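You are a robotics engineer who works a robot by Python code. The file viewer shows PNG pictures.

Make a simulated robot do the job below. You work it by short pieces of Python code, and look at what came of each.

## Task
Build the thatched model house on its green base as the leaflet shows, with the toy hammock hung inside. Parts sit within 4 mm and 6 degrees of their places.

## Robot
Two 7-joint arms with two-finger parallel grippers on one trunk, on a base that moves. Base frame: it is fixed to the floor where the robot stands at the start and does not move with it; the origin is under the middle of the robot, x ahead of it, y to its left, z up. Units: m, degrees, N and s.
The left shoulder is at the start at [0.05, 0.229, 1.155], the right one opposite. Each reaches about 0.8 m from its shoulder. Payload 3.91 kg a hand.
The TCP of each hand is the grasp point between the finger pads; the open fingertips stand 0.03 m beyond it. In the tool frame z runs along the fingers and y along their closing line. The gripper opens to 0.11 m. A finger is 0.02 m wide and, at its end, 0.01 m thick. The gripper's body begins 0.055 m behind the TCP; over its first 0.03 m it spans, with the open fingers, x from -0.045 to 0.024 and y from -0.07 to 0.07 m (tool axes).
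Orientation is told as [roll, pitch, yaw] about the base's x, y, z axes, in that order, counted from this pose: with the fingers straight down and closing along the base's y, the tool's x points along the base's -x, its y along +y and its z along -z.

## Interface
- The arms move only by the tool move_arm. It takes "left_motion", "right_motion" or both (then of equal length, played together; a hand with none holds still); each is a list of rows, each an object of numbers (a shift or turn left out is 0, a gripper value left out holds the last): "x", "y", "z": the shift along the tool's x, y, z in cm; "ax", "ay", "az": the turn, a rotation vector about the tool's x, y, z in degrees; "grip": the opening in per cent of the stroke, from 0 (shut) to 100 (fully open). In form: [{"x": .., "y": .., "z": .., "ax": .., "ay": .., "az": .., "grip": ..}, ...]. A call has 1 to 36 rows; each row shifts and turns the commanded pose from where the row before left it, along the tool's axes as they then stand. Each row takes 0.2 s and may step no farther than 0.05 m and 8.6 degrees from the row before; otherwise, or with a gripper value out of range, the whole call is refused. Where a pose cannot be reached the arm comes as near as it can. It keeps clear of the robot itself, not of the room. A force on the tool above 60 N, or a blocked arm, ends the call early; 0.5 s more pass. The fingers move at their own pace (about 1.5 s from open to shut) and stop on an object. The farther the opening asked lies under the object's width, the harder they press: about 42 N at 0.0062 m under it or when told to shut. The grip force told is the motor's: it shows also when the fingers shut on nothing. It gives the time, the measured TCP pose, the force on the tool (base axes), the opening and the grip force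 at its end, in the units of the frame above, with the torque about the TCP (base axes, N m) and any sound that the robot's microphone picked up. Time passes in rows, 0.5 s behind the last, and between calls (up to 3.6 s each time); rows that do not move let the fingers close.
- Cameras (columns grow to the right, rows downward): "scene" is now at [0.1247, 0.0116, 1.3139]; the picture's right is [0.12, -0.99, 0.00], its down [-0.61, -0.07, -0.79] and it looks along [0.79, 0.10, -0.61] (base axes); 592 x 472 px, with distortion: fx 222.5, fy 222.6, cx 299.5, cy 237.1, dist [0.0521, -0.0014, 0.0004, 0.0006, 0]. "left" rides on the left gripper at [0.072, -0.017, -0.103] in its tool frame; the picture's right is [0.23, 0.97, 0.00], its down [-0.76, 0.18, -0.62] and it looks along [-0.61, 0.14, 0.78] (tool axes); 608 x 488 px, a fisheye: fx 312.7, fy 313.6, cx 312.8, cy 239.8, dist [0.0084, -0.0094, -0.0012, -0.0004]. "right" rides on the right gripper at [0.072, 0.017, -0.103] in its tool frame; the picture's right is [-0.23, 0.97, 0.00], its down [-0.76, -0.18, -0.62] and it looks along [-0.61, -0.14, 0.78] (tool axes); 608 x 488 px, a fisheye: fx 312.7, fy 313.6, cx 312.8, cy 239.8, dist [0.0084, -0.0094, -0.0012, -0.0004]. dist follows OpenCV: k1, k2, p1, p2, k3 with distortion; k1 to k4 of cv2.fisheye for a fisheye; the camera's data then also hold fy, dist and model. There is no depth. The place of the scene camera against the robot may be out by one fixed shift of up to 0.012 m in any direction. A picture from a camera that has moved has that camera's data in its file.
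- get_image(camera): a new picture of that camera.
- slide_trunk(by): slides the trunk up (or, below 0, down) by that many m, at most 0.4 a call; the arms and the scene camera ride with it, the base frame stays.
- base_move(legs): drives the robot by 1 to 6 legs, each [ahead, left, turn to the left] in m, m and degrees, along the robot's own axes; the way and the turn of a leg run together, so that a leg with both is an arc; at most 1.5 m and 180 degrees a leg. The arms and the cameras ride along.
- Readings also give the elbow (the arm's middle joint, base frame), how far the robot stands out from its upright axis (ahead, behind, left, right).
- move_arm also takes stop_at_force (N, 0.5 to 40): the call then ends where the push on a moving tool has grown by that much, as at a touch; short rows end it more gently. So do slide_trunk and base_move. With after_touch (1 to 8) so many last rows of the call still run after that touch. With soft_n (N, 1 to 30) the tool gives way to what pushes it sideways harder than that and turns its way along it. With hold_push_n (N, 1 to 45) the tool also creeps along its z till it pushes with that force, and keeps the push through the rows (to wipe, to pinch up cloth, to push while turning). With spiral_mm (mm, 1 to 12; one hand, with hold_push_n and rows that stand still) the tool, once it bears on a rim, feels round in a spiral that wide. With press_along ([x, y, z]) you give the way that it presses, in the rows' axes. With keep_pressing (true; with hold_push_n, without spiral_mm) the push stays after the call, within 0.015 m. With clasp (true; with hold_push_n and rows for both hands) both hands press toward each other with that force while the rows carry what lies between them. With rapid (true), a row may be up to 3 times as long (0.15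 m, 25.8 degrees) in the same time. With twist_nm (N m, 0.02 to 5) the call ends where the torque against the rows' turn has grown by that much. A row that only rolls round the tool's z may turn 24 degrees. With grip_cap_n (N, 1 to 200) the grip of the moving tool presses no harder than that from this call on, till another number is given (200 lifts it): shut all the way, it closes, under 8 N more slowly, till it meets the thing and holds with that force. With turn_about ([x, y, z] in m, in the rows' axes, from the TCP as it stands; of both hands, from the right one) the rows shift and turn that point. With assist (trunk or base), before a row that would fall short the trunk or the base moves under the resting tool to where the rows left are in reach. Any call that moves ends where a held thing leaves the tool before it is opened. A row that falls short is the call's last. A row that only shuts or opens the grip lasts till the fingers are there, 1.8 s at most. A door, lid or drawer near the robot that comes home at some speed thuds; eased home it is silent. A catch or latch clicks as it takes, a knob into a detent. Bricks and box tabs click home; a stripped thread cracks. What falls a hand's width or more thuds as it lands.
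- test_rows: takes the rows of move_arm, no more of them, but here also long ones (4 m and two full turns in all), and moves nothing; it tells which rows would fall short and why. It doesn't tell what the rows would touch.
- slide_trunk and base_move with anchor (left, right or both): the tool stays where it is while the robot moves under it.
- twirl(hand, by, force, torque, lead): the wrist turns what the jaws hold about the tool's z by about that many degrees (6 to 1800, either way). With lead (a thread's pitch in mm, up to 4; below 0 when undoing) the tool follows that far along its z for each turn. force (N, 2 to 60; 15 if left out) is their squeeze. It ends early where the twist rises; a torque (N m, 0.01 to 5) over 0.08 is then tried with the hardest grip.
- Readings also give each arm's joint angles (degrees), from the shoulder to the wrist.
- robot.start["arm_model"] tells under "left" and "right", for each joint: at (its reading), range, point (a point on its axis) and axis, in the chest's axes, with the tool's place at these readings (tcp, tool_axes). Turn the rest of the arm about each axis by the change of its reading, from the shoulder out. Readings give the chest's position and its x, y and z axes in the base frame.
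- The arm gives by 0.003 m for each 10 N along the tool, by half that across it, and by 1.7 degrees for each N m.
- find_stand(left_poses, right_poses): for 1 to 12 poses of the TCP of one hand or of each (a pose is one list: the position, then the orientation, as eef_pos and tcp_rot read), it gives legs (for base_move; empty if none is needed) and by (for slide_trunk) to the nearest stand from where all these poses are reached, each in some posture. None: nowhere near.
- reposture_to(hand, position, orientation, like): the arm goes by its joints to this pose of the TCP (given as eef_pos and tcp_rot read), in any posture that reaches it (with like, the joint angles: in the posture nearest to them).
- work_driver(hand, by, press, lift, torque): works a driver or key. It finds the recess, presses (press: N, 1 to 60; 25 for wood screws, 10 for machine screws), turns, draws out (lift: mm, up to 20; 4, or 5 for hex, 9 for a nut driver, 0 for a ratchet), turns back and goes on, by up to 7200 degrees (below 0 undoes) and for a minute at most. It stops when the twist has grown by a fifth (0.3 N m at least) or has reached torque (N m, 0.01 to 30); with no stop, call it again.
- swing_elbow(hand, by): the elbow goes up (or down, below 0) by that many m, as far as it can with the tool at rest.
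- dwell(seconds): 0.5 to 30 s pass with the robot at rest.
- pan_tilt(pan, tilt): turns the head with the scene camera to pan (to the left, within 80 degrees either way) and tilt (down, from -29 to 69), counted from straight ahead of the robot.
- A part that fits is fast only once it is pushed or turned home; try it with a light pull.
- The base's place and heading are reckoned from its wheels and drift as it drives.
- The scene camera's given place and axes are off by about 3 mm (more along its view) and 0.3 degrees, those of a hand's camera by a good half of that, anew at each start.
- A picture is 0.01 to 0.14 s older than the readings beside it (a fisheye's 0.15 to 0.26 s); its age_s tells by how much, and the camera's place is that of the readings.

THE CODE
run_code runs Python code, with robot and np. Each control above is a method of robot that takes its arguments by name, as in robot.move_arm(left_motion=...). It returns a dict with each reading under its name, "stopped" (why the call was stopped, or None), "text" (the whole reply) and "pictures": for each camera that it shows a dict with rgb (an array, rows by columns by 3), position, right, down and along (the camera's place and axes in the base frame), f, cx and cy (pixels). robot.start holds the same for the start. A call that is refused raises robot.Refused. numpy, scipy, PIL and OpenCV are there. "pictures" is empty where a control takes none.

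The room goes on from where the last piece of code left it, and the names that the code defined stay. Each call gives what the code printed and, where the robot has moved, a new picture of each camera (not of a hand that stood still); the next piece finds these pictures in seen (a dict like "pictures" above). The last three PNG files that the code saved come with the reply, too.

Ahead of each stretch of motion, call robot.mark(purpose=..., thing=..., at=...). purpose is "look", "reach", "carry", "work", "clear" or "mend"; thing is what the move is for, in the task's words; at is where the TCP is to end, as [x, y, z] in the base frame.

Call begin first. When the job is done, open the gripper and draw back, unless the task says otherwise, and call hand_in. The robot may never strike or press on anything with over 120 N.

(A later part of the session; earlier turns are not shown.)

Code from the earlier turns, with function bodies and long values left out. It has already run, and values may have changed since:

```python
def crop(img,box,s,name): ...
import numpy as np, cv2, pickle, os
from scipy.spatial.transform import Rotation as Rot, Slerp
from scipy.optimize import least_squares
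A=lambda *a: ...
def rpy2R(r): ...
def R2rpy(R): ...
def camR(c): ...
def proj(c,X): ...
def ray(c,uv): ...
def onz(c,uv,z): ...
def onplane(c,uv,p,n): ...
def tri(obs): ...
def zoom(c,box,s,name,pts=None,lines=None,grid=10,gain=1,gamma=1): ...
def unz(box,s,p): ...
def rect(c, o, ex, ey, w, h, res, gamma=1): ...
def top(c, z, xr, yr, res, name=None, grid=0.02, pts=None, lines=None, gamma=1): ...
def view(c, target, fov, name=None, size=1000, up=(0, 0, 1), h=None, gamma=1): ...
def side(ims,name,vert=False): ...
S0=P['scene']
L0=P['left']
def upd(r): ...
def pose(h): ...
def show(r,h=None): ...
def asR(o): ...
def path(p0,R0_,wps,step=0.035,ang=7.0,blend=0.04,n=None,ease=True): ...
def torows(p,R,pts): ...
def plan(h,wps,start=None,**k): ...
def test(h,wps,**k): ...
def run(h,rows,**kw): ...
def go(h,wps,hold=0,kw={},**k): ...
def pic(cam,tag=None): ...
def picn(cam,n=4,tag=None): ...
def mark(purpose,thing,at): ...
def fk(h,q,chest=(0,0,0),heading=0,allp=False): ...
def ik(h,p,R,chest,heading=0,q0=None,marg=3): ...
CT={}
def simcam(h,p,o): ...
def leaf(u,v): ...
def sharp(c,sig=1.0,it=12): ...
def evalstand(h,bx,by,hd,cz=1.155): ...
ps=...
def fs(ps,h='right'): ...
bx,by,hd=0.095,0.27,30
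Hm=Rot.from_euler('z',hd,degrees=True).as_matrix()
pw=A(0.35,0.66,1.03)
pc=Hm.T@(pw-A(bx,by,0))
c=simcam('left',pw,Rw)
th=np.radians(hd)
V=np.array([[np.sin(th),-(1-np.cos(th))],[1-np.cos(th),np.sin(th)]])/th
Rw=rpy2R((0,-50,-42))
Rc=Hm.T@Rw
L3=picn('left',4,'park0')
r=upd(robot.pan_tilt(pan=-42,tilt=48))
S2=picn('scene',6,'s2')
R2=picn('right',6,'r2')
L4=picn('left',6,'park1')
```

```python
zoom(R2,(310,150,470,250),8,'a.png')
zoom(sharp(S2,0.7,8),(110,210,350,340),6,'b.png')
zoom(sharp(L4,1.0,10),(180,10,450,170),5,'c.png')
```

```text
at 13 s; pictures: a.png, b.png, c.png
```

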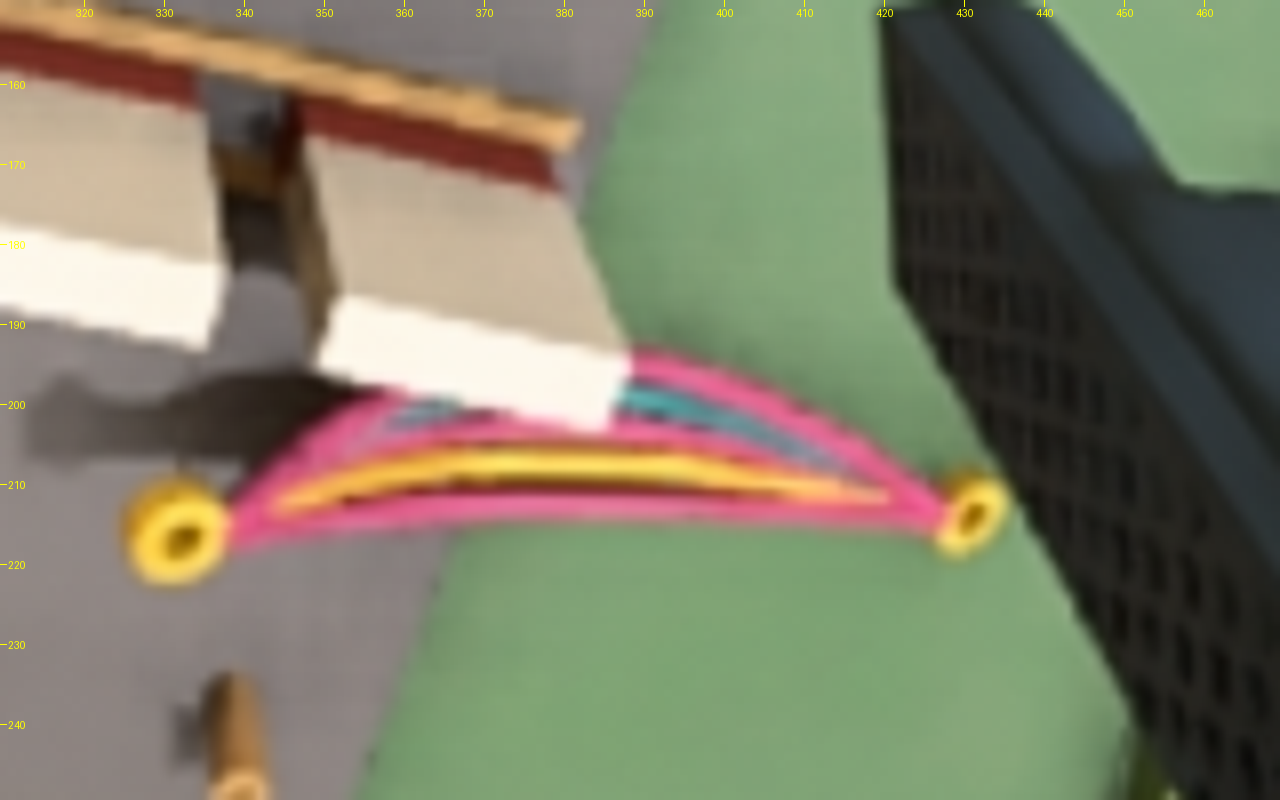

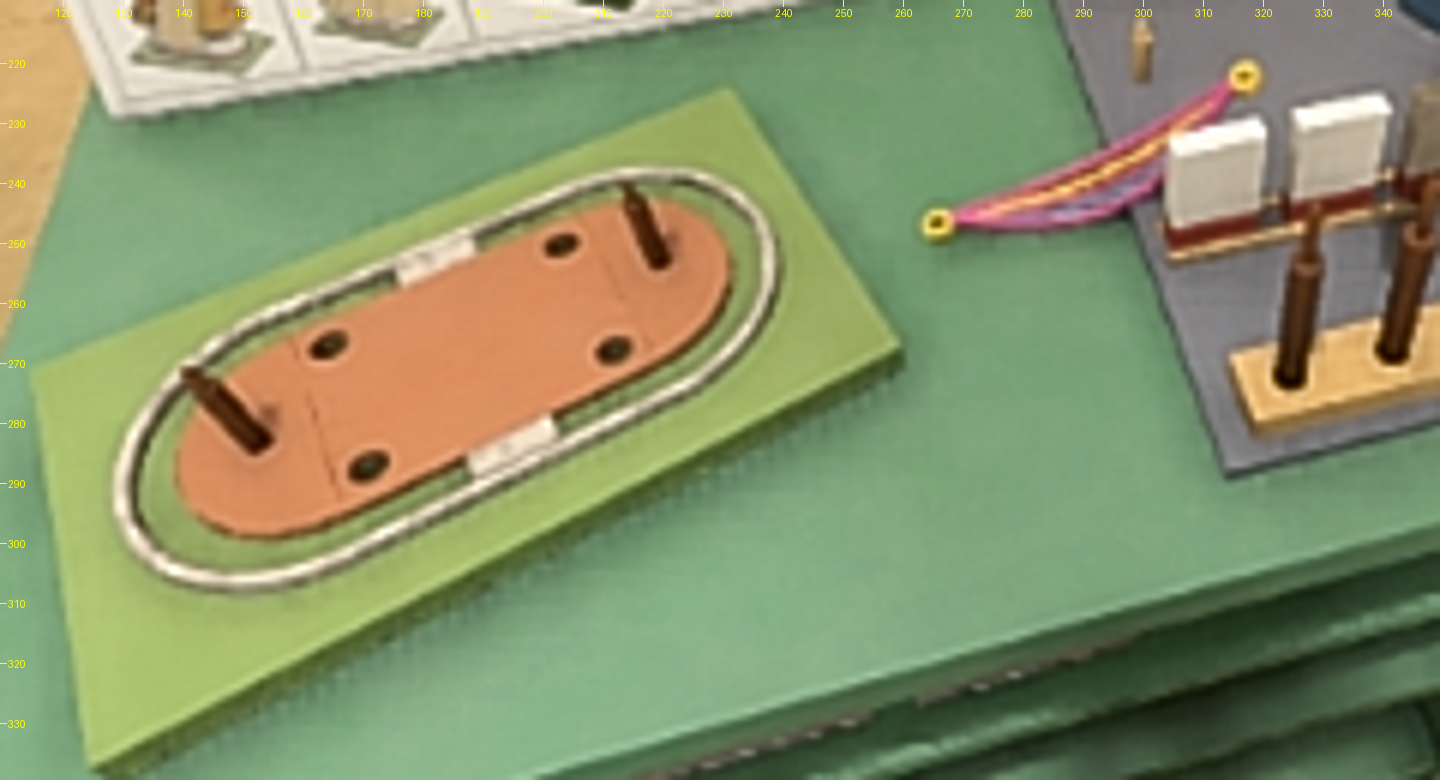

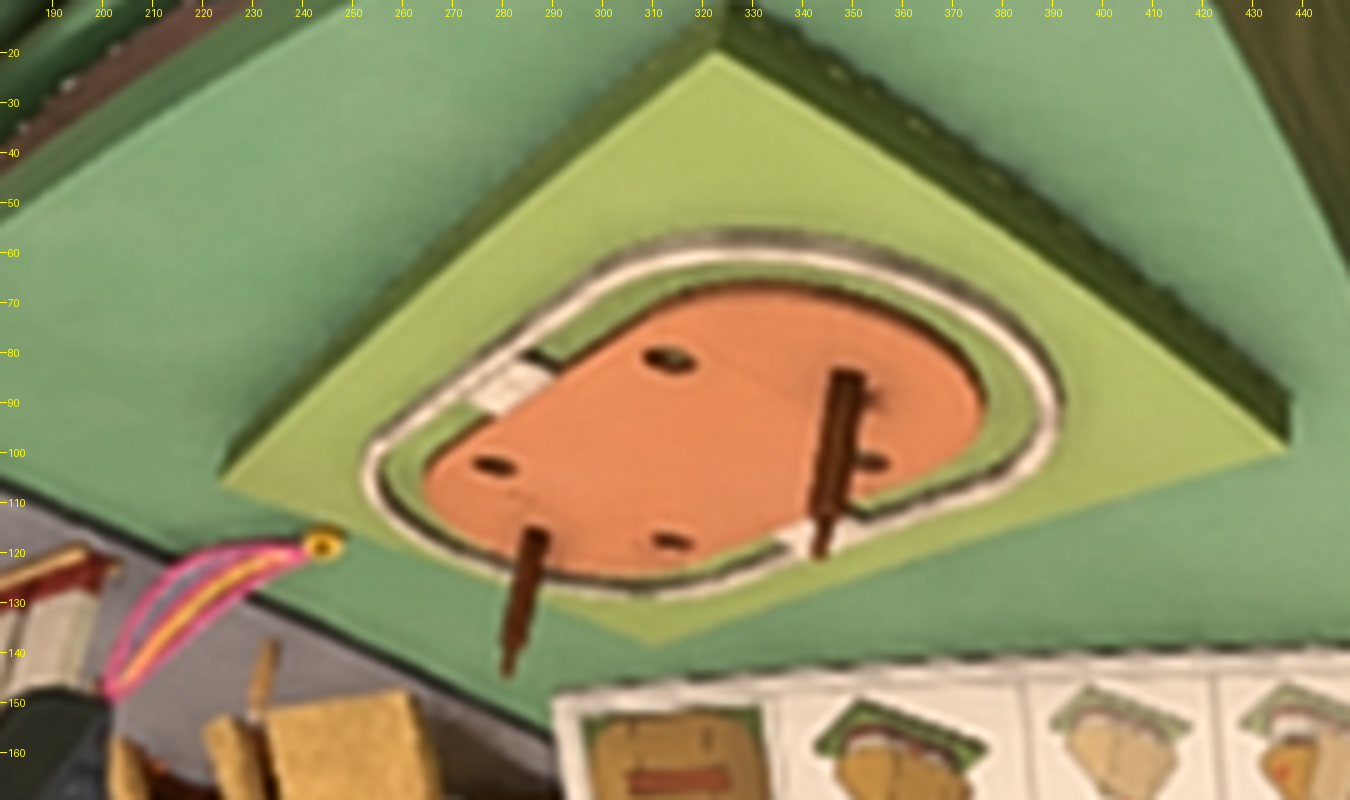

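```python
uR=lambda p:unz((310,150),8,p); uS=lambda p:unz((110,210),6,p); uL=lambda p:unz((180,10),5,p)
ringL,e=tri([(R2,uR((974,516))),(S2,uS((937,222))),(L4,uL((323,546)))]); print('ringL',ringL,e)
print(tri([(R2,uR((974,516))),(L4,uL((323,546)))]),tri([(R2,uR((974,516))),(S2,uS((937,222)))]))
ringR,e=tri([(R2,uR((180,540))),(S2,uS((1245,76)))]); print('ringR',ringR,e, np.linalg.norm(ringL-ringR))
prs={'h_near_r':((613,350),(494,466)),'h_far_r':((561,245),(673,542)),'h_near_l':((369,465),(669,360)),'h_far_l':((328,345),(868,462)),
'c_near_r':((902,343),(217,478)),'c_far_r':((728,87),(655,647)),'c_near_l':((90,768),(716,50)),'c_far_l':((29,369),(1290,447)),
'peg_r_top':((625,186),(507,674)),'peg_l_top':((184,369),(820,553))}
HP={}
for k,(a,b) in prs.items(): HP[k],e=tri([(S2,uS(a)),(L4,uL(b))]); print(k,HP[k],e)
top(R2,0.83,(0.42,0.80),(-0.42,0.33),0.0005,'a.png')
```

```text
ringL [0.6238 0.2724 0.807 ] [2.08, 1.46, 1.06]
(array([0.6241, 0.2691, 0.8069]), [0.02, 0.02]) (array([0.63  , 0.2761, 0.7982]), [1.16, 0.58])
ringR [0.6439 0.1229 0.8544] [0.73, 0.3] 0.15816868279172103
h_near_r [0.563  0.414  0.8282] [0.53, 0.84]
h_far_r [0.6254 0.4397 0.8281] [0.45, 0.71]
h_near_l [0.5273 0.5014 0.8282] [0.59, 1.03]
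h_far_l [0.59   0.5278 0.828 ] [0.46, 0.8]
c_near_r [0.5476 0.2969 0.8191] [0.8, 1.13]
c_far_r [0.7194 0.3695 0.8221] [0.31, 0.45]
c_near_l [0.4329 0.5716 0.8222] [0.45, 0.88]
c_far_l [0.6066 0.6436 0.822 ] [0.74, 1.31]
peg_r_top [0.6065 0.3974 0.8799] [0.38, 0.57]
peg_l_top [0.5457 0.5443 0.8809] [0.83, 1.43]
at 13 s; pictures: a.png
```

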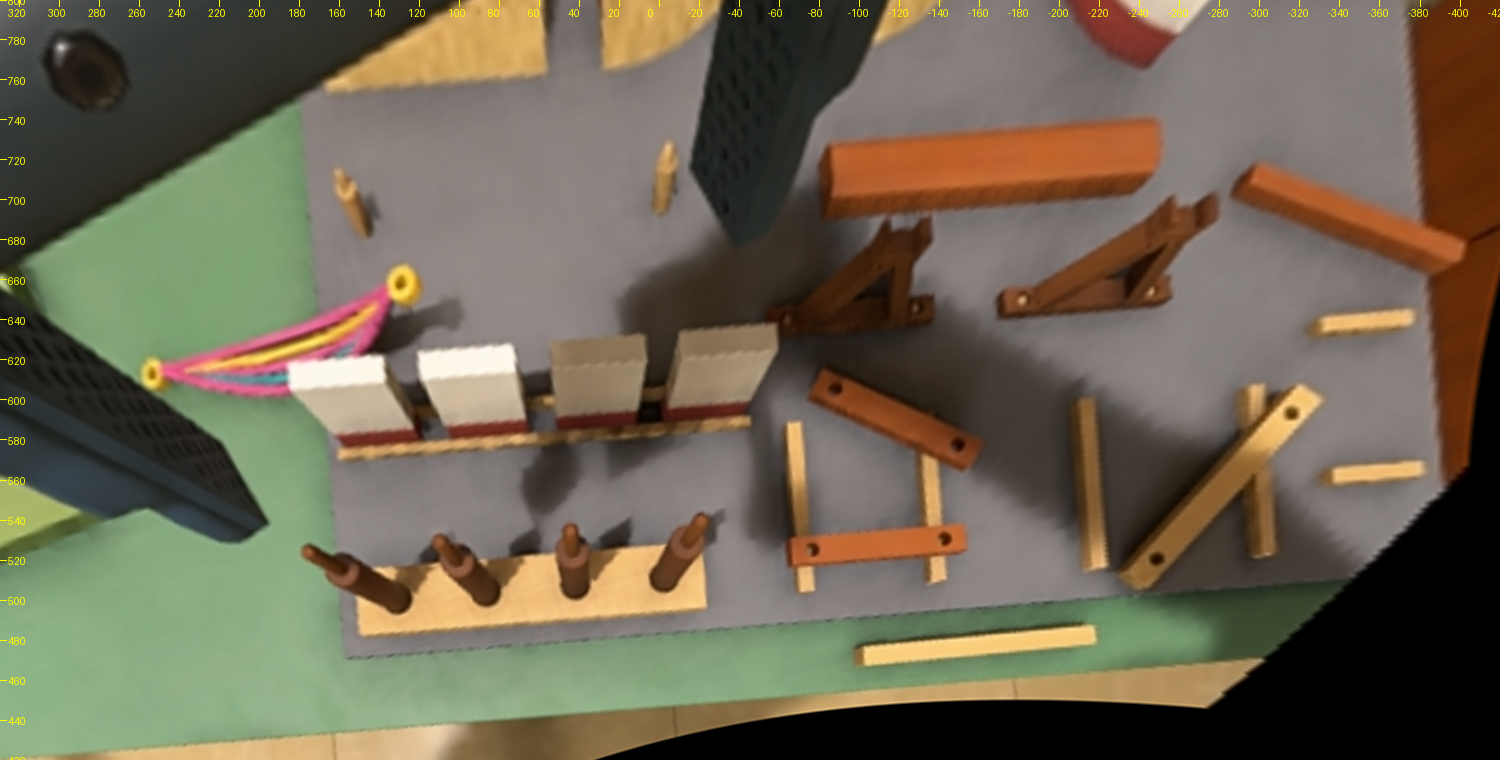

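```python
def nrm(v): v=A(v); return v/np.linalg.norm(v)
def frame(x,zapprox=(0,0,-1)):
    x=nrm(x); z=A(zapprox); z=nrm(z-x*(z@x)); return np.array([x,np.cross(z,x),z]).T
ringL=A(0.624,0.270,0.807); ringR=A(0.644,0.122,0.855)
Rh=frame(ringL-ringR); print(R2rpy(Rh)); mid=(ringL+ringR)/2
p1=mid-Rh[:,2]*0.13; print(p1)
test('right',[(p1,Rh,50)])
mark('reach','hammock',mid)
go('right',[((0.585,0.14,1.02),(0,8,-30),70)])
R3=picn('right',4,'r3')
go('right',[(p1,Rh,50)])
R4=picn('right',4,'r4')
zoom(R3,(0,0,608,330),2.2,'a.png',grid=50)
```

```text
[  0.     -17.8176 -82.3039]
[0.6287 0.2354 0.9548]
every row is in reach
right pos [0.5839, 0.1396, 1.0202] rot [-0.1, 7.8, -30.1] F [0.7, 0.2, -0.4] T [-0.01, 0.0, 0.01] open 0.0771 gf 0.0 q [47.0, 75.0, -30.7, 116.4, -83.3, 109.0, -80.9]
 t 15.4 stopped: None ["right joints allow a turn about the tool's z of: [250.0, -90.0]"]
right pos [0.6279, 0.2365, 0.9546] rot [-0.2, -17.6, -82.3] F [-0.2, -0.4, -0.6] T [0.01, -0.02, 0.01] open 0.0548 gf 0.1 q [82.3, 51.4, -82.9, 101.9, -99.6, 108.9, -18.0]
 t 17.9 stopped: None ["right joints allow a turn about the tool's z of: [190.0, -150.0]"]
at 18 s; pictures: scene, right, a.png
```

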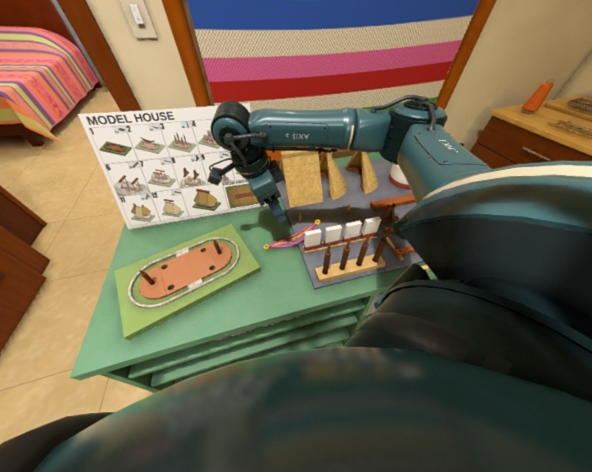

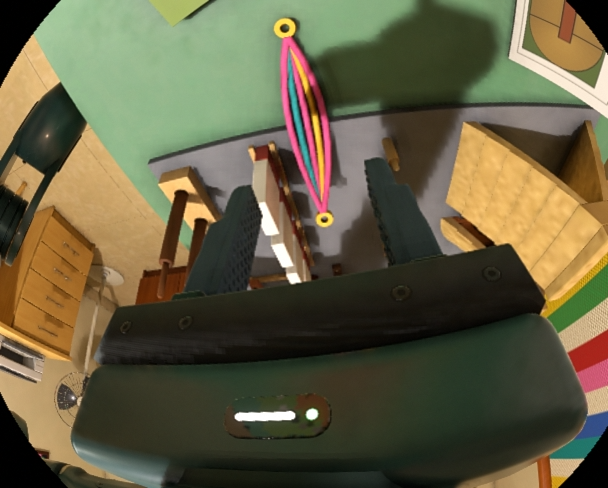

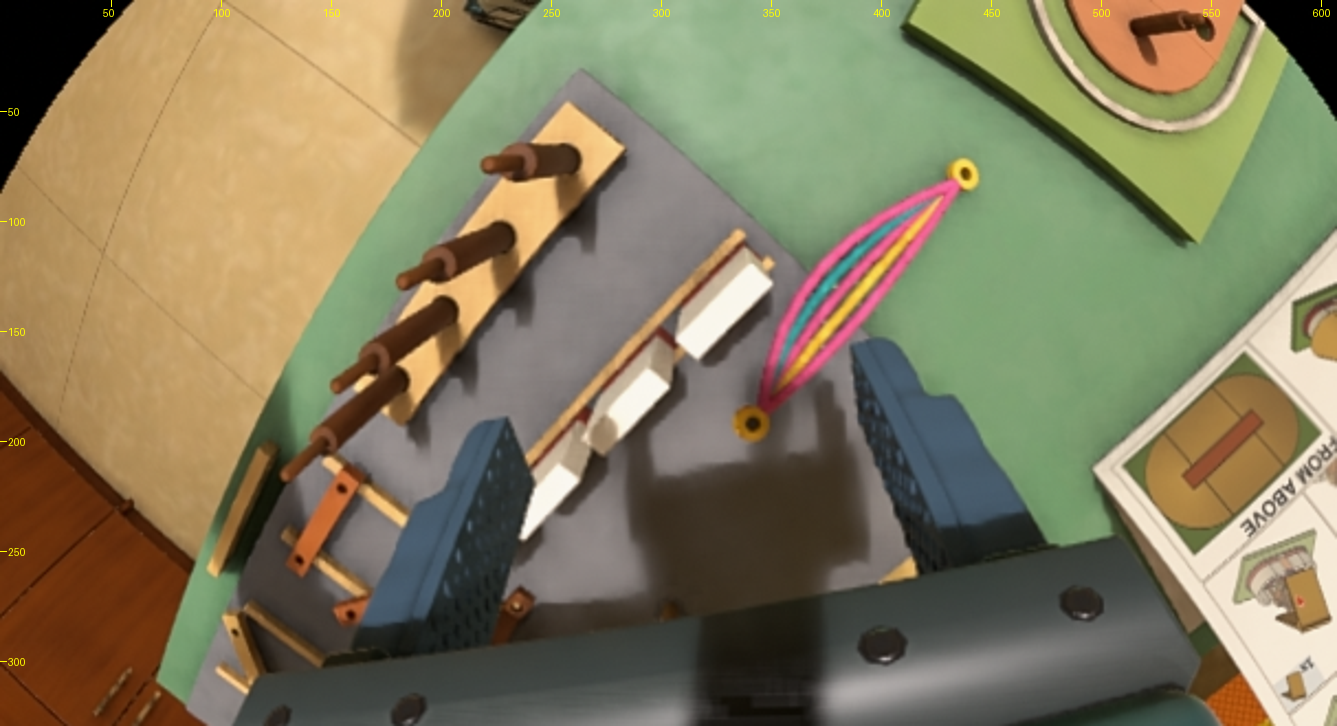

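```python
zoom(R4,(130,0,430,300),4.5,'a.png',grid=20)
zoom(R3,(140,0,560,240),3.5,'b.png',grid=20)
zoom(R2,(180,40,460,240),5,'c.png',grid=20)
```

```text
at 18 s; pictures: a.png, b.png, c.png
```

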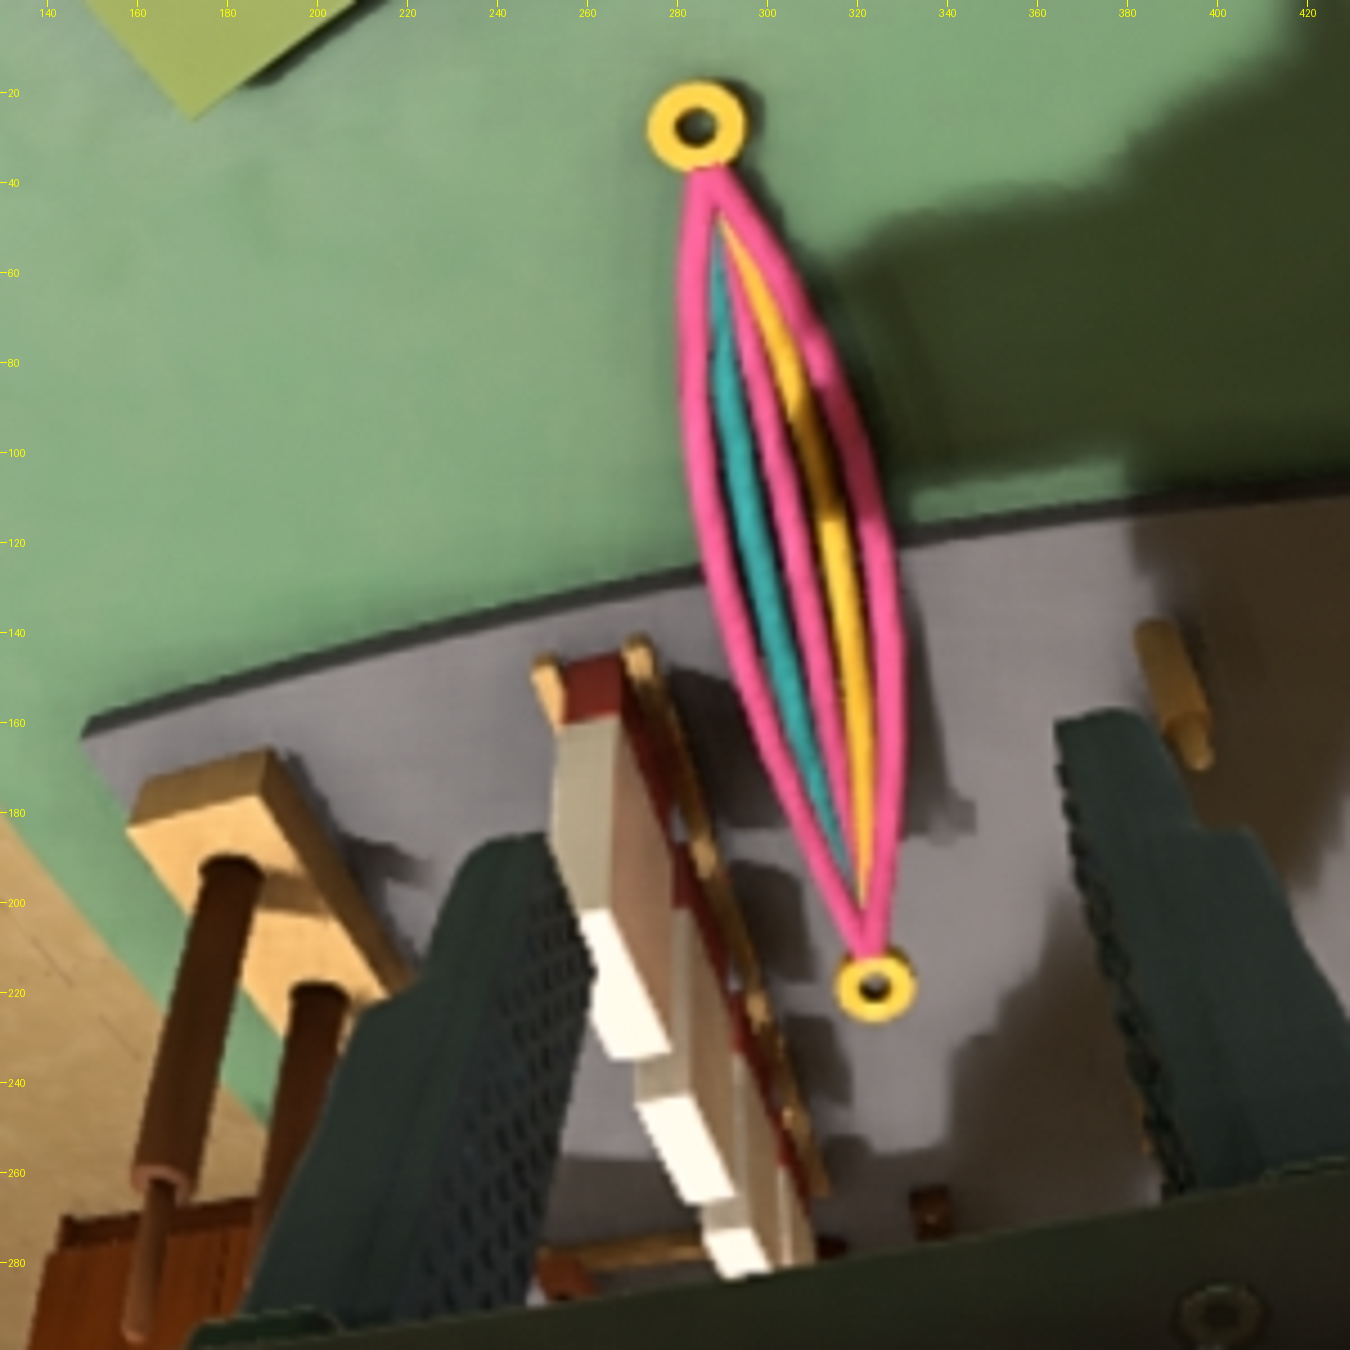

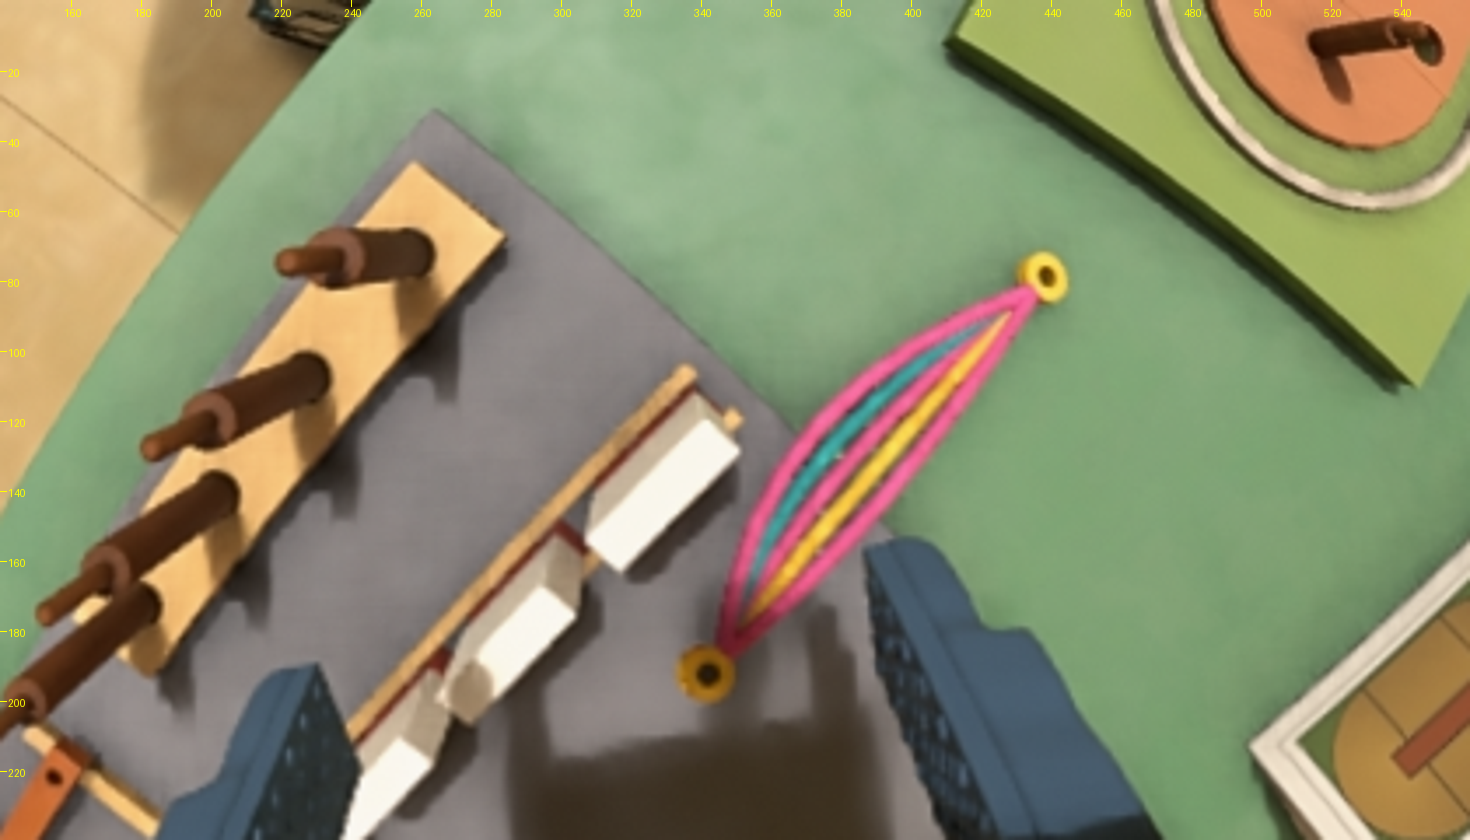

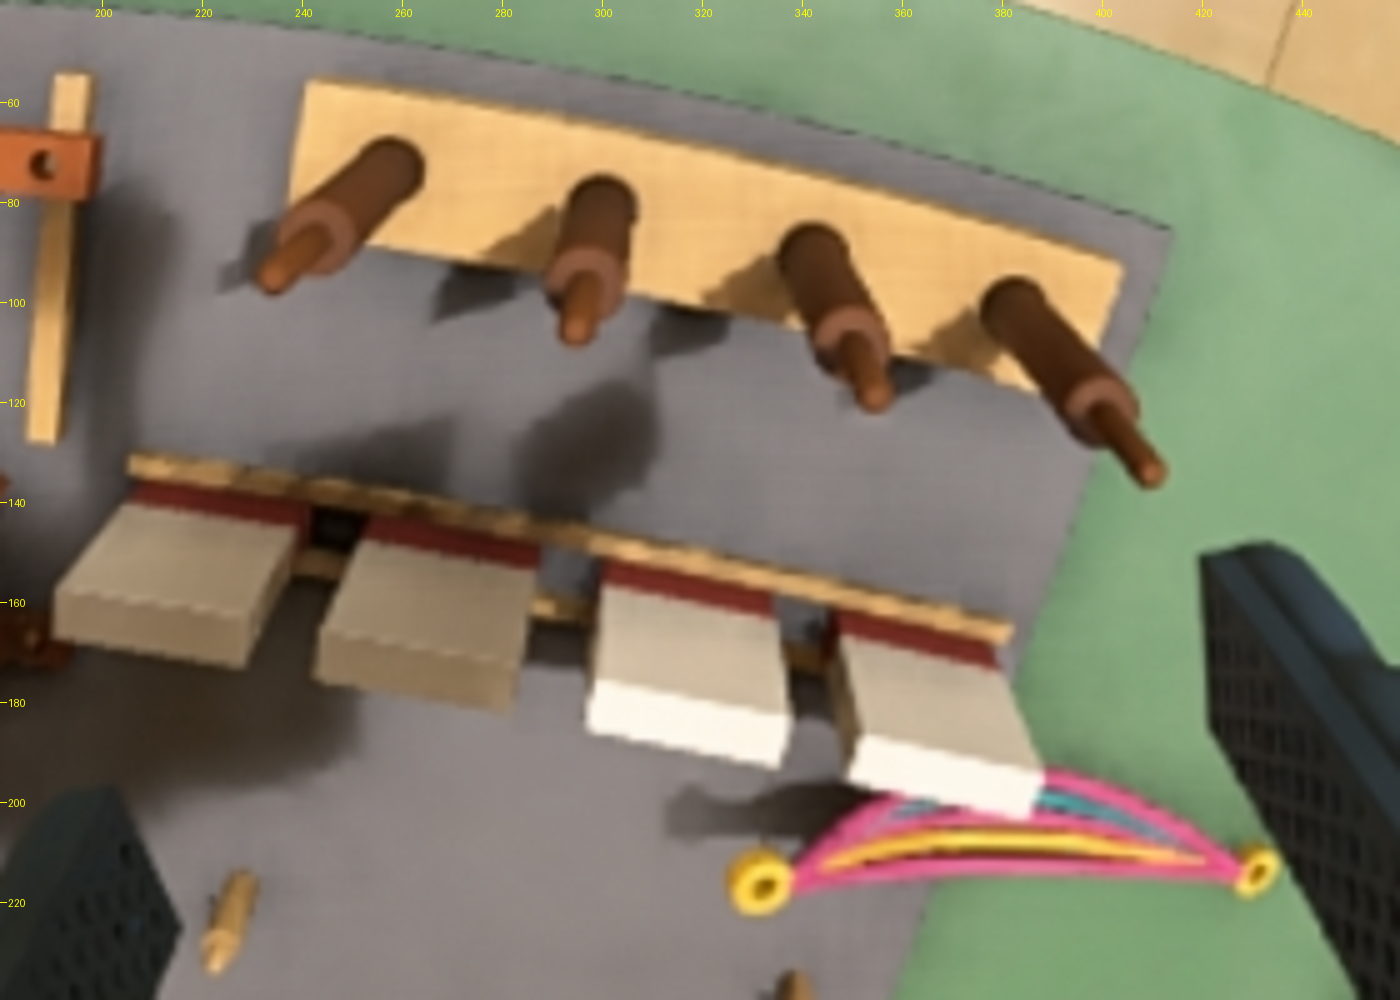

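```python
lib3=r'''
from scipy.sparse import lil_matrix
G=globals(); G.setdefault('OBS',{}); G.setdefault('CAL',{}); G.setdefault('PTS',{}); G.setdefault('PICS',{})
def reg(name,c,cam=None,stand=None):
    c['name']=name
    if cam: c['cam']=cam
    c['stand']=STAND if stand is None else stand; PICS[name]=c; return c
def ob(c,box,s,d,sig=0.4):
    for k,p in d.items(): OBS.setdefault(k,{})[c['name']]=(unz(box,s,p),sig)
def mkey(c): return c['cam'] if c['cam']!='scene' else 'scene%d'%c['stand']
def applyc(c,m=None,st=None,pp=None):
    M=camR(c); p=A(c['position'])
    if m is not None: p=p+M.T@m[:3]; M=Rot.from_rotvec(m[3:]).as_matrix()@M
    if pp is not None: p=p+pp[:3]; M=M@Rot.from_rotvec(pp[3:]).as_matrix().T
    if st is not None:
        Q=Rot.from_rotvec([0,0,st[2]]).as_matrix(); o=A(.55,.2,0); p=Q@(p-o)+o+A(st[0],st[1],0); M=M@Q.T
    d=dict(c); d['position']=p; d['right'],d['down'],d['along']=M; return d
def cc(c,full=False):
    # camera with its mount corrected (full: also into the reference stand, with its own noise)
    if 'stand' not in c: c['stand']=STAND
    if full: return applyc(c,CAL.get(mkey(c)),CAL.get('st%d'%c['stand']),CAL.get('p'+c.get('name','')))
    return applyc(c,CAL.get(mkey(c)))
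def BA(ref=1,verbose=True,extra=None,only=None):
    names=[k for k,v in OBS.items() if len([n for n in v if only is None or n in only])>=2]
    pn=sorted({n for k in names for n in OBS[k] if only is None or n in only}); blocks={}
    for n in pn:
        c=PICS[n]; blocks[mkey(c)]=np.r_[[0.008]*3,[0.008]*3] if c['cam']=='scene' else np.r_[[0.0015]*3,[0.003]*3]
        if c['stand']!=ref: blocks['st%d'%c['stand']]=A(.02,.02,.03)
        blocks['p'+n]=np.r_[[0.0004]*3,[0.0015]*3]
    idx={}; i=0
    for k,v in blocks.items(): idx[k]=slice(i,i+len(v)); i+=len(v)
    sig=np.concatenate(list(blocks.values())); n0=i
    X0=np.array([tri([(cc(PICS[n],True),u) for n,(u,s) in OBS[k].items() if n in pn])[0] for k in names])
    per={n:[(j,)+OBS[k][n] for j,k in enumerate(names) if n in OBS[k]] for n in pn}
    per={n:(np.array([t[0] for t in v]),np.array([t[1] for t in v]),np.array([t[2] for t in v])) for n,v in per.items()}
    def res(x,det=False):
        y=x[:n0]*sig; X=X0+x[n0:].reshape(-1,3)*1e-3; out=[x[:n0]]; D={}
        for n in pn:
            c=PICS[n]; s='st%d'%c['stand']
            d=applyc(c,y[idx[mkey(c)]],y[idx[s]] if s in idx else None,y[idx['p'+n]])
            j,u,sg=per[n]; e=proj(d,X[j])-u; D[n]=e; out.append((e/sg[:,None]).ravel())
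        if extra: out.append(extra(dict(zip(names,X))))
        return (D,y,X) if det else np.concatenate(out)
    s=least_squares(res,np.zeros(n0+3*len(names)),loss='soft_l1',f_scale=2.5,max_nfev=15)
    D,y,X=res(s.x,True); cov=np.sqrt(np.diag(np.linalg.pinv(s.jac.T@s.jac)))
    for k in blocks:
        CAL[k]=y[idx[k]]
        if verbose and k[0]!='p': print(k,(y[idx[k]]*1000).round(1),'+-',(cov[idx[k]]*sig[idx[k]]*1000).round(1))
    for j,k in enumerate(names): PTS[k]=X[j]
    if verbose:
        for n in pn:
            e=np.linalg.norm(D[n],axis=1); print(n,'rms %.2f'%np.sqrt((e**2).mean()),'own',(CAL['p'+n]*1000).round(1),[(names[j],round(float(v),1)) for j,v in zip(per[n][0],e) if v>1.0])
'''
open('lib3.py','w').write(lib3); exec(lib3); STAND=1
reg('S0',S0,'scene',0); reg('L0',L0,'left',0); reg('L3',L3,'left',0); reg('S2',S2); reg('L4',L4); reg('R2',R2); reg('R3',R3); reg('R4',R4)
ob(R4,(130,0),4.5,{'ringL':(697,126),'ringR':(876,989),'mat_nl':(81,738),'rack_nl':(126,829),'rack_fl':(258,794),'c_near_r':(192,122),'w1_fl':(609,909),'w1_fr':(671,1051),'w1_nr':(612,1060),'w2_nl':(635,1100),'w2_fl':(686,1095),'w2_fr':(735,1196),'w2_nr':(686,1204),'post1':(137,1334),'pinL':(1198,760)})
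ob(R3,(140,0),3.5,{'ringL':(1045,276),'ringR':(708,674),'mat_nl':(435,108),'rack_nl':(415,161),'rack_fl':(506,236),'c_near_r':(946,36),'c_far_r':(1417,388),'w1_nl':(707,419),'w1_fl':(741,451),'w1_fr':(620,573),'w1_nr':(586,540),'w2_nl':(544,586),'w2_fl':(577,615),'w2_fr':(470,725),'post1':(288,262),'post2':(152,448),'post3':(47,615)})
ob(R2,(180,40),5,{'ringL':(1258,872),'ringR':(762,886),'mat_nl':(1172,230),'rack_nl':(1124,265),'rack_nr':(307,81),'w1_nl':(1044,771),'w1_fl':(1031,819),'w1_fr':(847,775),'w1_nr':(858,736),'w2_nl':(791,716),'w2_fl':(780,768),'w2_fr':(586,729),'w2_nr':(594,680),'post1':(1152,474),'post2':(876,398),'post3':(576,330),'post4':(272,279),'pinR':(215,965)})
ob(S2,(110,210),6,{k:v[0] for k,v in prs.items()}); ob(L4,(180,10),5,{k:v[1] for k,v in prs.items()})
ob(S2,(110,210),6,{'ringL':(937,222),'ringR':(1245,76),'mat_nl':(1227,472),'rack_nl':(1254,411),'rack_fl':(1229,354),'pinL':(1143,22),'w1_fl':(1166,139),'w1_nr':(1268,131),'w2_fl':(1289,113),'w2_nr':(1392,106)},0.5)
ob(L4,(180,10),5,{'ringL':(323,546),'pinL':(253,717)},0.5)
ob(L3,(0,0),2.2,{'ringL':(1259,89),'ringR':(1029,267),'pinL':(1141,274),'pinR':(955,325),'post1':(833,277),'post2':(772,311),'w1_nl':(1043,221),'w1_fl':(1054,233),'w1_nr':(972,246),'w1_fr':(985,257),'w2_nl':(957,256),'w2_fl':(968,266),'w2_nr':(898,275),'w2_fr':(909,285)},0.7)
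ob(L0,(180,120),4,{'h_near_r':(763,314),'h_far_r':(771,472),'h_near_l':(1035,283),'c_near_r':(428,182),'c_far_r':(525,611),'c_near_l':(1302,100),'c_far_l':(1227,518),'peg_r_top':(693,505),'peg_l_top':(1166,443),'ringL':(330,343)},0.6)
ob(L0,(0,60),4,{'mat_nl':(806,104),'post1':(498,335),'post2':(350,331),'post3':(228,331),'post4':(122,340),'pinL':(716,757),'rack_nl':(745,143),'rack_fl':(742,256),'rack_nr':(283,160)},0.6)
BA()
for k,v in PTS.items(): print(k,v)
```

```text
left [-0.2 -1.7 -1.8  0.7 -0.9  0.9] +- [0.9 1.2 0.9 1.9 1.9 2. ]
st0 [ 4.3  3.6 10.2] +- [1.1 1.1 3.1]
right [ 1.1  2.  -3.5 -3.5 -0.8  0.6] +- [0.7 0.9 1.2 2.1 2.  1.9]
scene1 [ 4.5  1.1  0.7 -2.1 -0.4  4.2] +- [2.9 2.9 2.3 4.8 4.7 2.6]
L0 rms 0.66 own [-0.1 -0.3 -0.2 -1.9  0.1 -2. ] [('rack_nl', 1.8), ('c_near_r', 1.0), ('post4', 1.2)]
L3 rms 1.25 own [ 0.1  0.3 -0.1  0.9  0.5  2.3] [('w1_fr', 1.6), ('w2_nl', 2.7), ('w2_fr', 2.3), ('w2_nr', 1.0), ('w1_nl', 1.9)]
L4 rms 0.21 own [ 0.1 -0.   0.2 -1.1 -0.8  0.8] []
R2 rms 0.43 own [-0.3  0.5  0.   1.4  0.4 -1. ] []
R3 rms 0.42 own [ 0.1 -0.8  0.4 -1.2  1.3  8.3] []
R4 rms 0.33 own [ 0.1  0.2 -0.3  0.8 -1.5 -1.8] []
S2 rms 0.53 own [-0.  -0.  -0.  -0.1 -0.   0.1] [('rack_nl', 1.3)]
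ringL [0.6227 0.2713 0.8079]
ringR [0.636  0.1218 0.8644]
mat_nl [0.4696 0.1686 0.8059]
rack_nl [0.4806 0.1552 0.8238]
rack_fl [0.5143 0.158  0.8241]
c_near_r [0.5482 0.2921 0.8161]
w1_fl [0.5931 0.168  0.878 ]
w1_fr [0.5964 0.126  0.8774]
w1_nr [0.5853 0.1254 0.8776]
w2_nl [0.5867 0.1102 0.877 ]
w2_fl [0.5974 0.1116 0.8783]
w2_fr [0.6008 0.0699 0.878 ]
w2_nr [0.5898 0.0687 0.8777]
post1 [0.4992 0.1356 0.9334]
pinL [0.7008 0.1571 0.8455]
c_far_r [0.7248 0.3653 0.8176]
w1_nl [0.5824 0.167  0.8763]
post2 [0.5028 0.0901 0.934 ]
post3 [0.5066 0.0443 0.9334]
rack_nr [ 0.4948 -0.0233  0.8261]
post4 [ 0.5105 -0.0015  0.9346]
pinR [ 0.7118 -0.0011  0.8467]
h_near_r [0.5655 0.4102 0.8241]
h_far_r [0.6286 0.4363 0.824 ]
h_near_l [0.5291 0.4986 0.8238]
h_far_l [0.5926 0.5255 0.8237]
c_near_l [0.4342 0.5692 0.817 ]
c_far_l [0.6084 0.6427 0.8174]
peg_r_top [0.6094 0.3939 0.8768]
peg_l_top [0.5475 0.5421 0.8767]
at 18 s; pictures: none, as the robot has not moved
```

```python
R4b=picn('right',4,'r4b')
print(R4['position'],R4b['position'],Rot.from_matrix(camR(R4).T@camR(R4b)).as_rotvec()*1000, R4['st']['time_s'],R4b['st']['time_s'],R4['age_s'])
print(R4b['st']['right_eef_pos'],R4b['st']['right_tcp_rot'],R4b['st']['right_joint angles'],R4b['st']['chest position'])
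g=lambda c,b:cv2.cvtColor(c['rgb'][b[1]:b[3],b[0]:b[2]],cv2.COLOR_RGB2GRAY).astype(np.float32)
for b in [(250,0,330,60),(240,120,350,240),(440,110,590,250)]: print(cv2.phaseCorrelate(g(R4,b),g(R4b,b)))
for i in range(3):
    c=pic('right'); print(c['position'],c['along'],c['st']['time_s'],c['st']['right_eef_pos'],c['st']['right_tcp_rot'])
for c in (R2,R3,R4b):
    p,R=A(c['st']['right_eef_pos']),rpy2R(c['st']['right_tcp_rot']); print(R.T@(c['position']-p),Rot.from_matrix((camR(c)@R)@CT['right'][1].T).as_rotvec()*1000)
    P_,R_=fk('right',c['st']['right_joint angles'],c['st']['chest position'],c['st']['robot x, y, heading'][2]); print('  fk',(P_-p)*1000,Rot.from_matrix(R_@R.T).as_rotvec()*1000)
```

```text
[0.6322 0.3364 1.0298] [0.6322 0.3364 1.0298] [0. 0. 0.] 17.9 17.9 0.212
[0.6279, 0.2365, 0.9546] [-0.2, -17.6, -82.3] [82.3, 51.4, -82.9, 101.9, -99.6, 108.9, -18.0] [0.0982, 0.2657, 1.1523]
((0.03257981298119006, 0.01411670603278381), 0.9879076953728994)
((-0.0026821187016565773, -0.0016092745598825786), 1.0026676684452427)
((-0.0049149514471480416, -0.009451578190606824), 1.0010769790190237)
[0.6322 0.3364 1.0298] [-0.0328 -0.8274 -0.5607] 17.9 [0.6279, 0.2365, 0.9546] [-0.2, -17.6, -82.3]
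[0.6322 0.3364 1.0298] [-0.0328 -0.8274 -0.5607] 17.9 [0.6279, 0.2365, 0.9546] [-0.2, -17.6, -82.3]
[0.6322 0.3364 1.0298] [-0.0328 -0.8274 -0.5607] 17.9 [0.6279, 0.2365, 0.9546] [-0.2, -17.6, -82.3]
[ 0.0728  0.0163 -0.1017] [ 1.1084  0.0738 -0.9813]
  fk [ 0.0391  0.155  -0.0824] [-0.2904 -0.2075 -3.5692]
[ 0.0716  0.0164 -0.102 ] [-1.1102  0.0406  0.1336]
  fk [ 1.2601  0.5806 -1.0459] [ 0.6275  3.224  -0.9387]
[ 0.0711  0.0173 -0.1015] [ 0.5921 -1.8373  2.7609]
  fk [0.3885 0.0086 0.182 ] [-0.1091  1.0343  0.154 ]
at 18 s; pictures: none, as the robot has not moved
```

```python
r=upd(robot.dwell(seconds=0.5)); show(r,'right')
R4c=picn('right',4,'r4c')
print(R4c['position'],Rot.from_matrix(camR(R4).T@camR(R4c)).as_rotvec()*1000)
for b in [(250,0,330,60),(240,120,350,240),(440,110,590,250)]: print(cv2.phaseCorrelate(g(R4,b),g(R4c,b)))
```

```text
right pos [0.6279, 0.2364, 0.9543] rot [-0.2, -17.4, -82.2] F [0.2, -0.5, -0.3] T [0.0, 0.01, 0.0] open 0.0548 gf 0.1 q [82.2, 51.5, -82.9, 102.0, -99.7, 108.8, -18.1]
 t 18.4 stopped: None []
[0.6321 0.3363 1.0297] [-1.122  -0.2417 -1.7201]
((0.074660203416407, 0.07333726613686053), 1.001798234085242)
((-0.1504244608525127, -0.39539466420216485), 1.003815959427092)
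((-0.7172679238114341, -0.03593794196498834), 0.972525757683648)
at 18 s; pictures: scene
```

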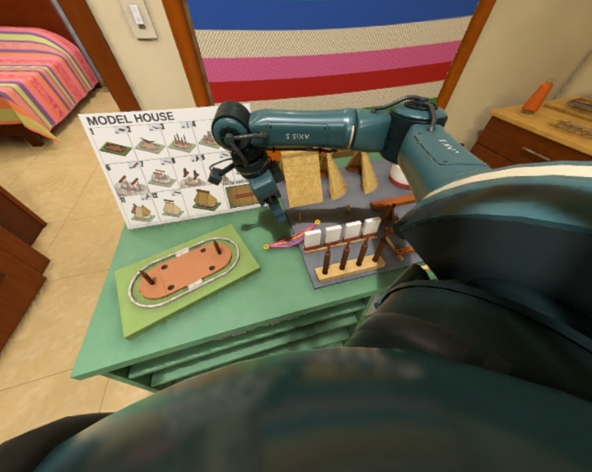

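```python
reg('R4c',R4c)
ringL,ringR=PTS['ringL'],PTS['ringR']
c4,c3,c2=cc(R4,True),cc(R3,True),cc(R2,True)
near={'R4':[(693,300),(693,400),(705,500),(725,600),(752,700),(790,800),(838,900)],'R3':[(950,323),(900,352),(850,392),(800,447),(770,500),(745,560)],'R2':[(1060,777),(1110,788),(1160,811),(1200,840),(860,812),(830,836)]}
far={'R4':[(770,255),(820,350),(855,450),(880,550),(890,650),(890,750),(885,850)],'R3':[(985,380),(940,450),(890,510),(840,560),(790,607)],'R2':[(880,874),(950,868),(1030,866),(1100,867),(1180,871)]}
cen={'R4':[(750,330),(772,430),(792,530),(812,640),(832,760)],'R3':[(930,383),(880,430),(835,480),(795,533)]}
Z={'R4':((130,0),4.5,c4),'R3':((140,0),3.5,c3),'R2':((180,40),5,c2)}
def hamcurves(x,mid,Rh):
    w,sag,sagc,roll,pw,L=x; s=np.linspace(-1,1,400); f=1-np.abs(s)**pw
    Q=Rh@Rot.from_rotvec([roll,0,0]).as_matrix()
    return [mid+np.c_[s*L,k*w*f,(sg)*f]@Q.T for k,sg in((-1,sag),(1,sag),(0,sagc))]
Rh=frame(ringL-ringR); mid=(ringL+ringR)/2
def res(x):
    cs=hamcurves(x,mid,Rh); o=[]
    for C,D in zip(cs,(near,far,cen)):
        for n,ps_ in D.items():
            b,s,c=Z[n]; pr=proj(c,C)
            for p in ps_:
                u=unz(b,s,p); i=min(np.argmin(np.linalg.norm(pr-u,axis=1)),398); t=nrm(pr[i+1]-pr[i]); d=u-pr[i]; o.append(t[0]*d[1]-t[1]*d[0])
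    return np.array(o)
s=least_squares(res,[0.014,0.022,0.026,0,2,0.074],x_scale=[.001,.001,.001,.02,.1,.001]); print(s.x,np.std(s.fun),R2rpy(Rh),mid)
cs=hamcurves(s.x,mid,Rh)
for C in cs: print(C[200],C[:,2].min())
side([zoom(c4,(240,0,380,240),4,None,lines=cs),zoom(c3,(320,60,460,210),4,None,lines=cs)],'a.png')
```

```text
[ 0.0156  0.0245  0.0272 -0.005   2.0446  0.0751] 0.8288733024669618 [  0.     -20.6445 -84.9155] [0.6293 0.1965 0.8362]
[0.6147 0.1867 0.8131] 0.8053778108976488
[0.6457 0.1895 0.8133] 0.8054750645944475
[0.6303 0.1872 0.8107] 0.8036282666853799
at 18 s; pictures: a.png
```

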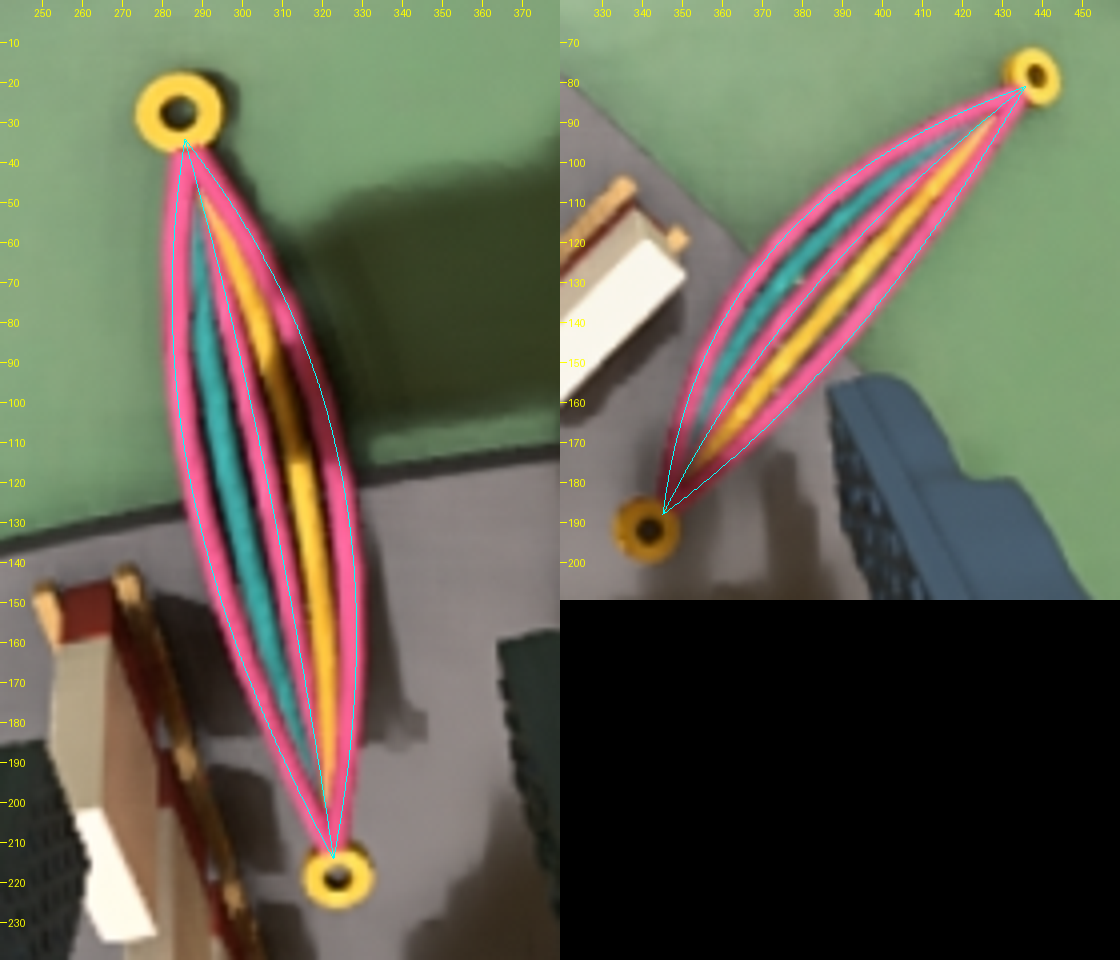

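```python
def toolcam(c,m=None):
    # the camera in its tool frame (nominal mount + correction)
    h=c['cam']; sg=1 if h=='right' else -1
    d=dict(c); d['position']=A(0.072,0.017*sg,-0.103); M=CT[h][1]; d['right'],d['down'],d['along']=M
    return applyc(d,CAL.get(h) if m is None else m)
def fing(op,zt=0.03,hw=0.01):
    o=[]
    for s in(-1,1):
        y=s*op/2; o.append([(hw,y,0),(hw,y,zt),(-hw,y,zt),(-hw,y,0)]); o.append([(hw,y,zt),(hw,y+s*0.01,zt)])
    return o
print(toolcam(R4c)['position'])
ims=[]
for c,b1,b2 in ((R4c,(215,170,275,230),(350,140,410,200)),(R2,(170,185,230,245),(405,135,465,195))):
    t=toolcam(c); Ls=fing(c['st']['right_opening'])
    ims+= [zoom(t,b,10,None,lines=Ls,gamma=0.6) for b in (b1,b2)]
side(ims[:2],'a.png'); side(ims[2:],'b.png')
```

```text
[ 0.0724  0.0182 -0.107 ]
at 18 s; pictures: a.png, b.png
```

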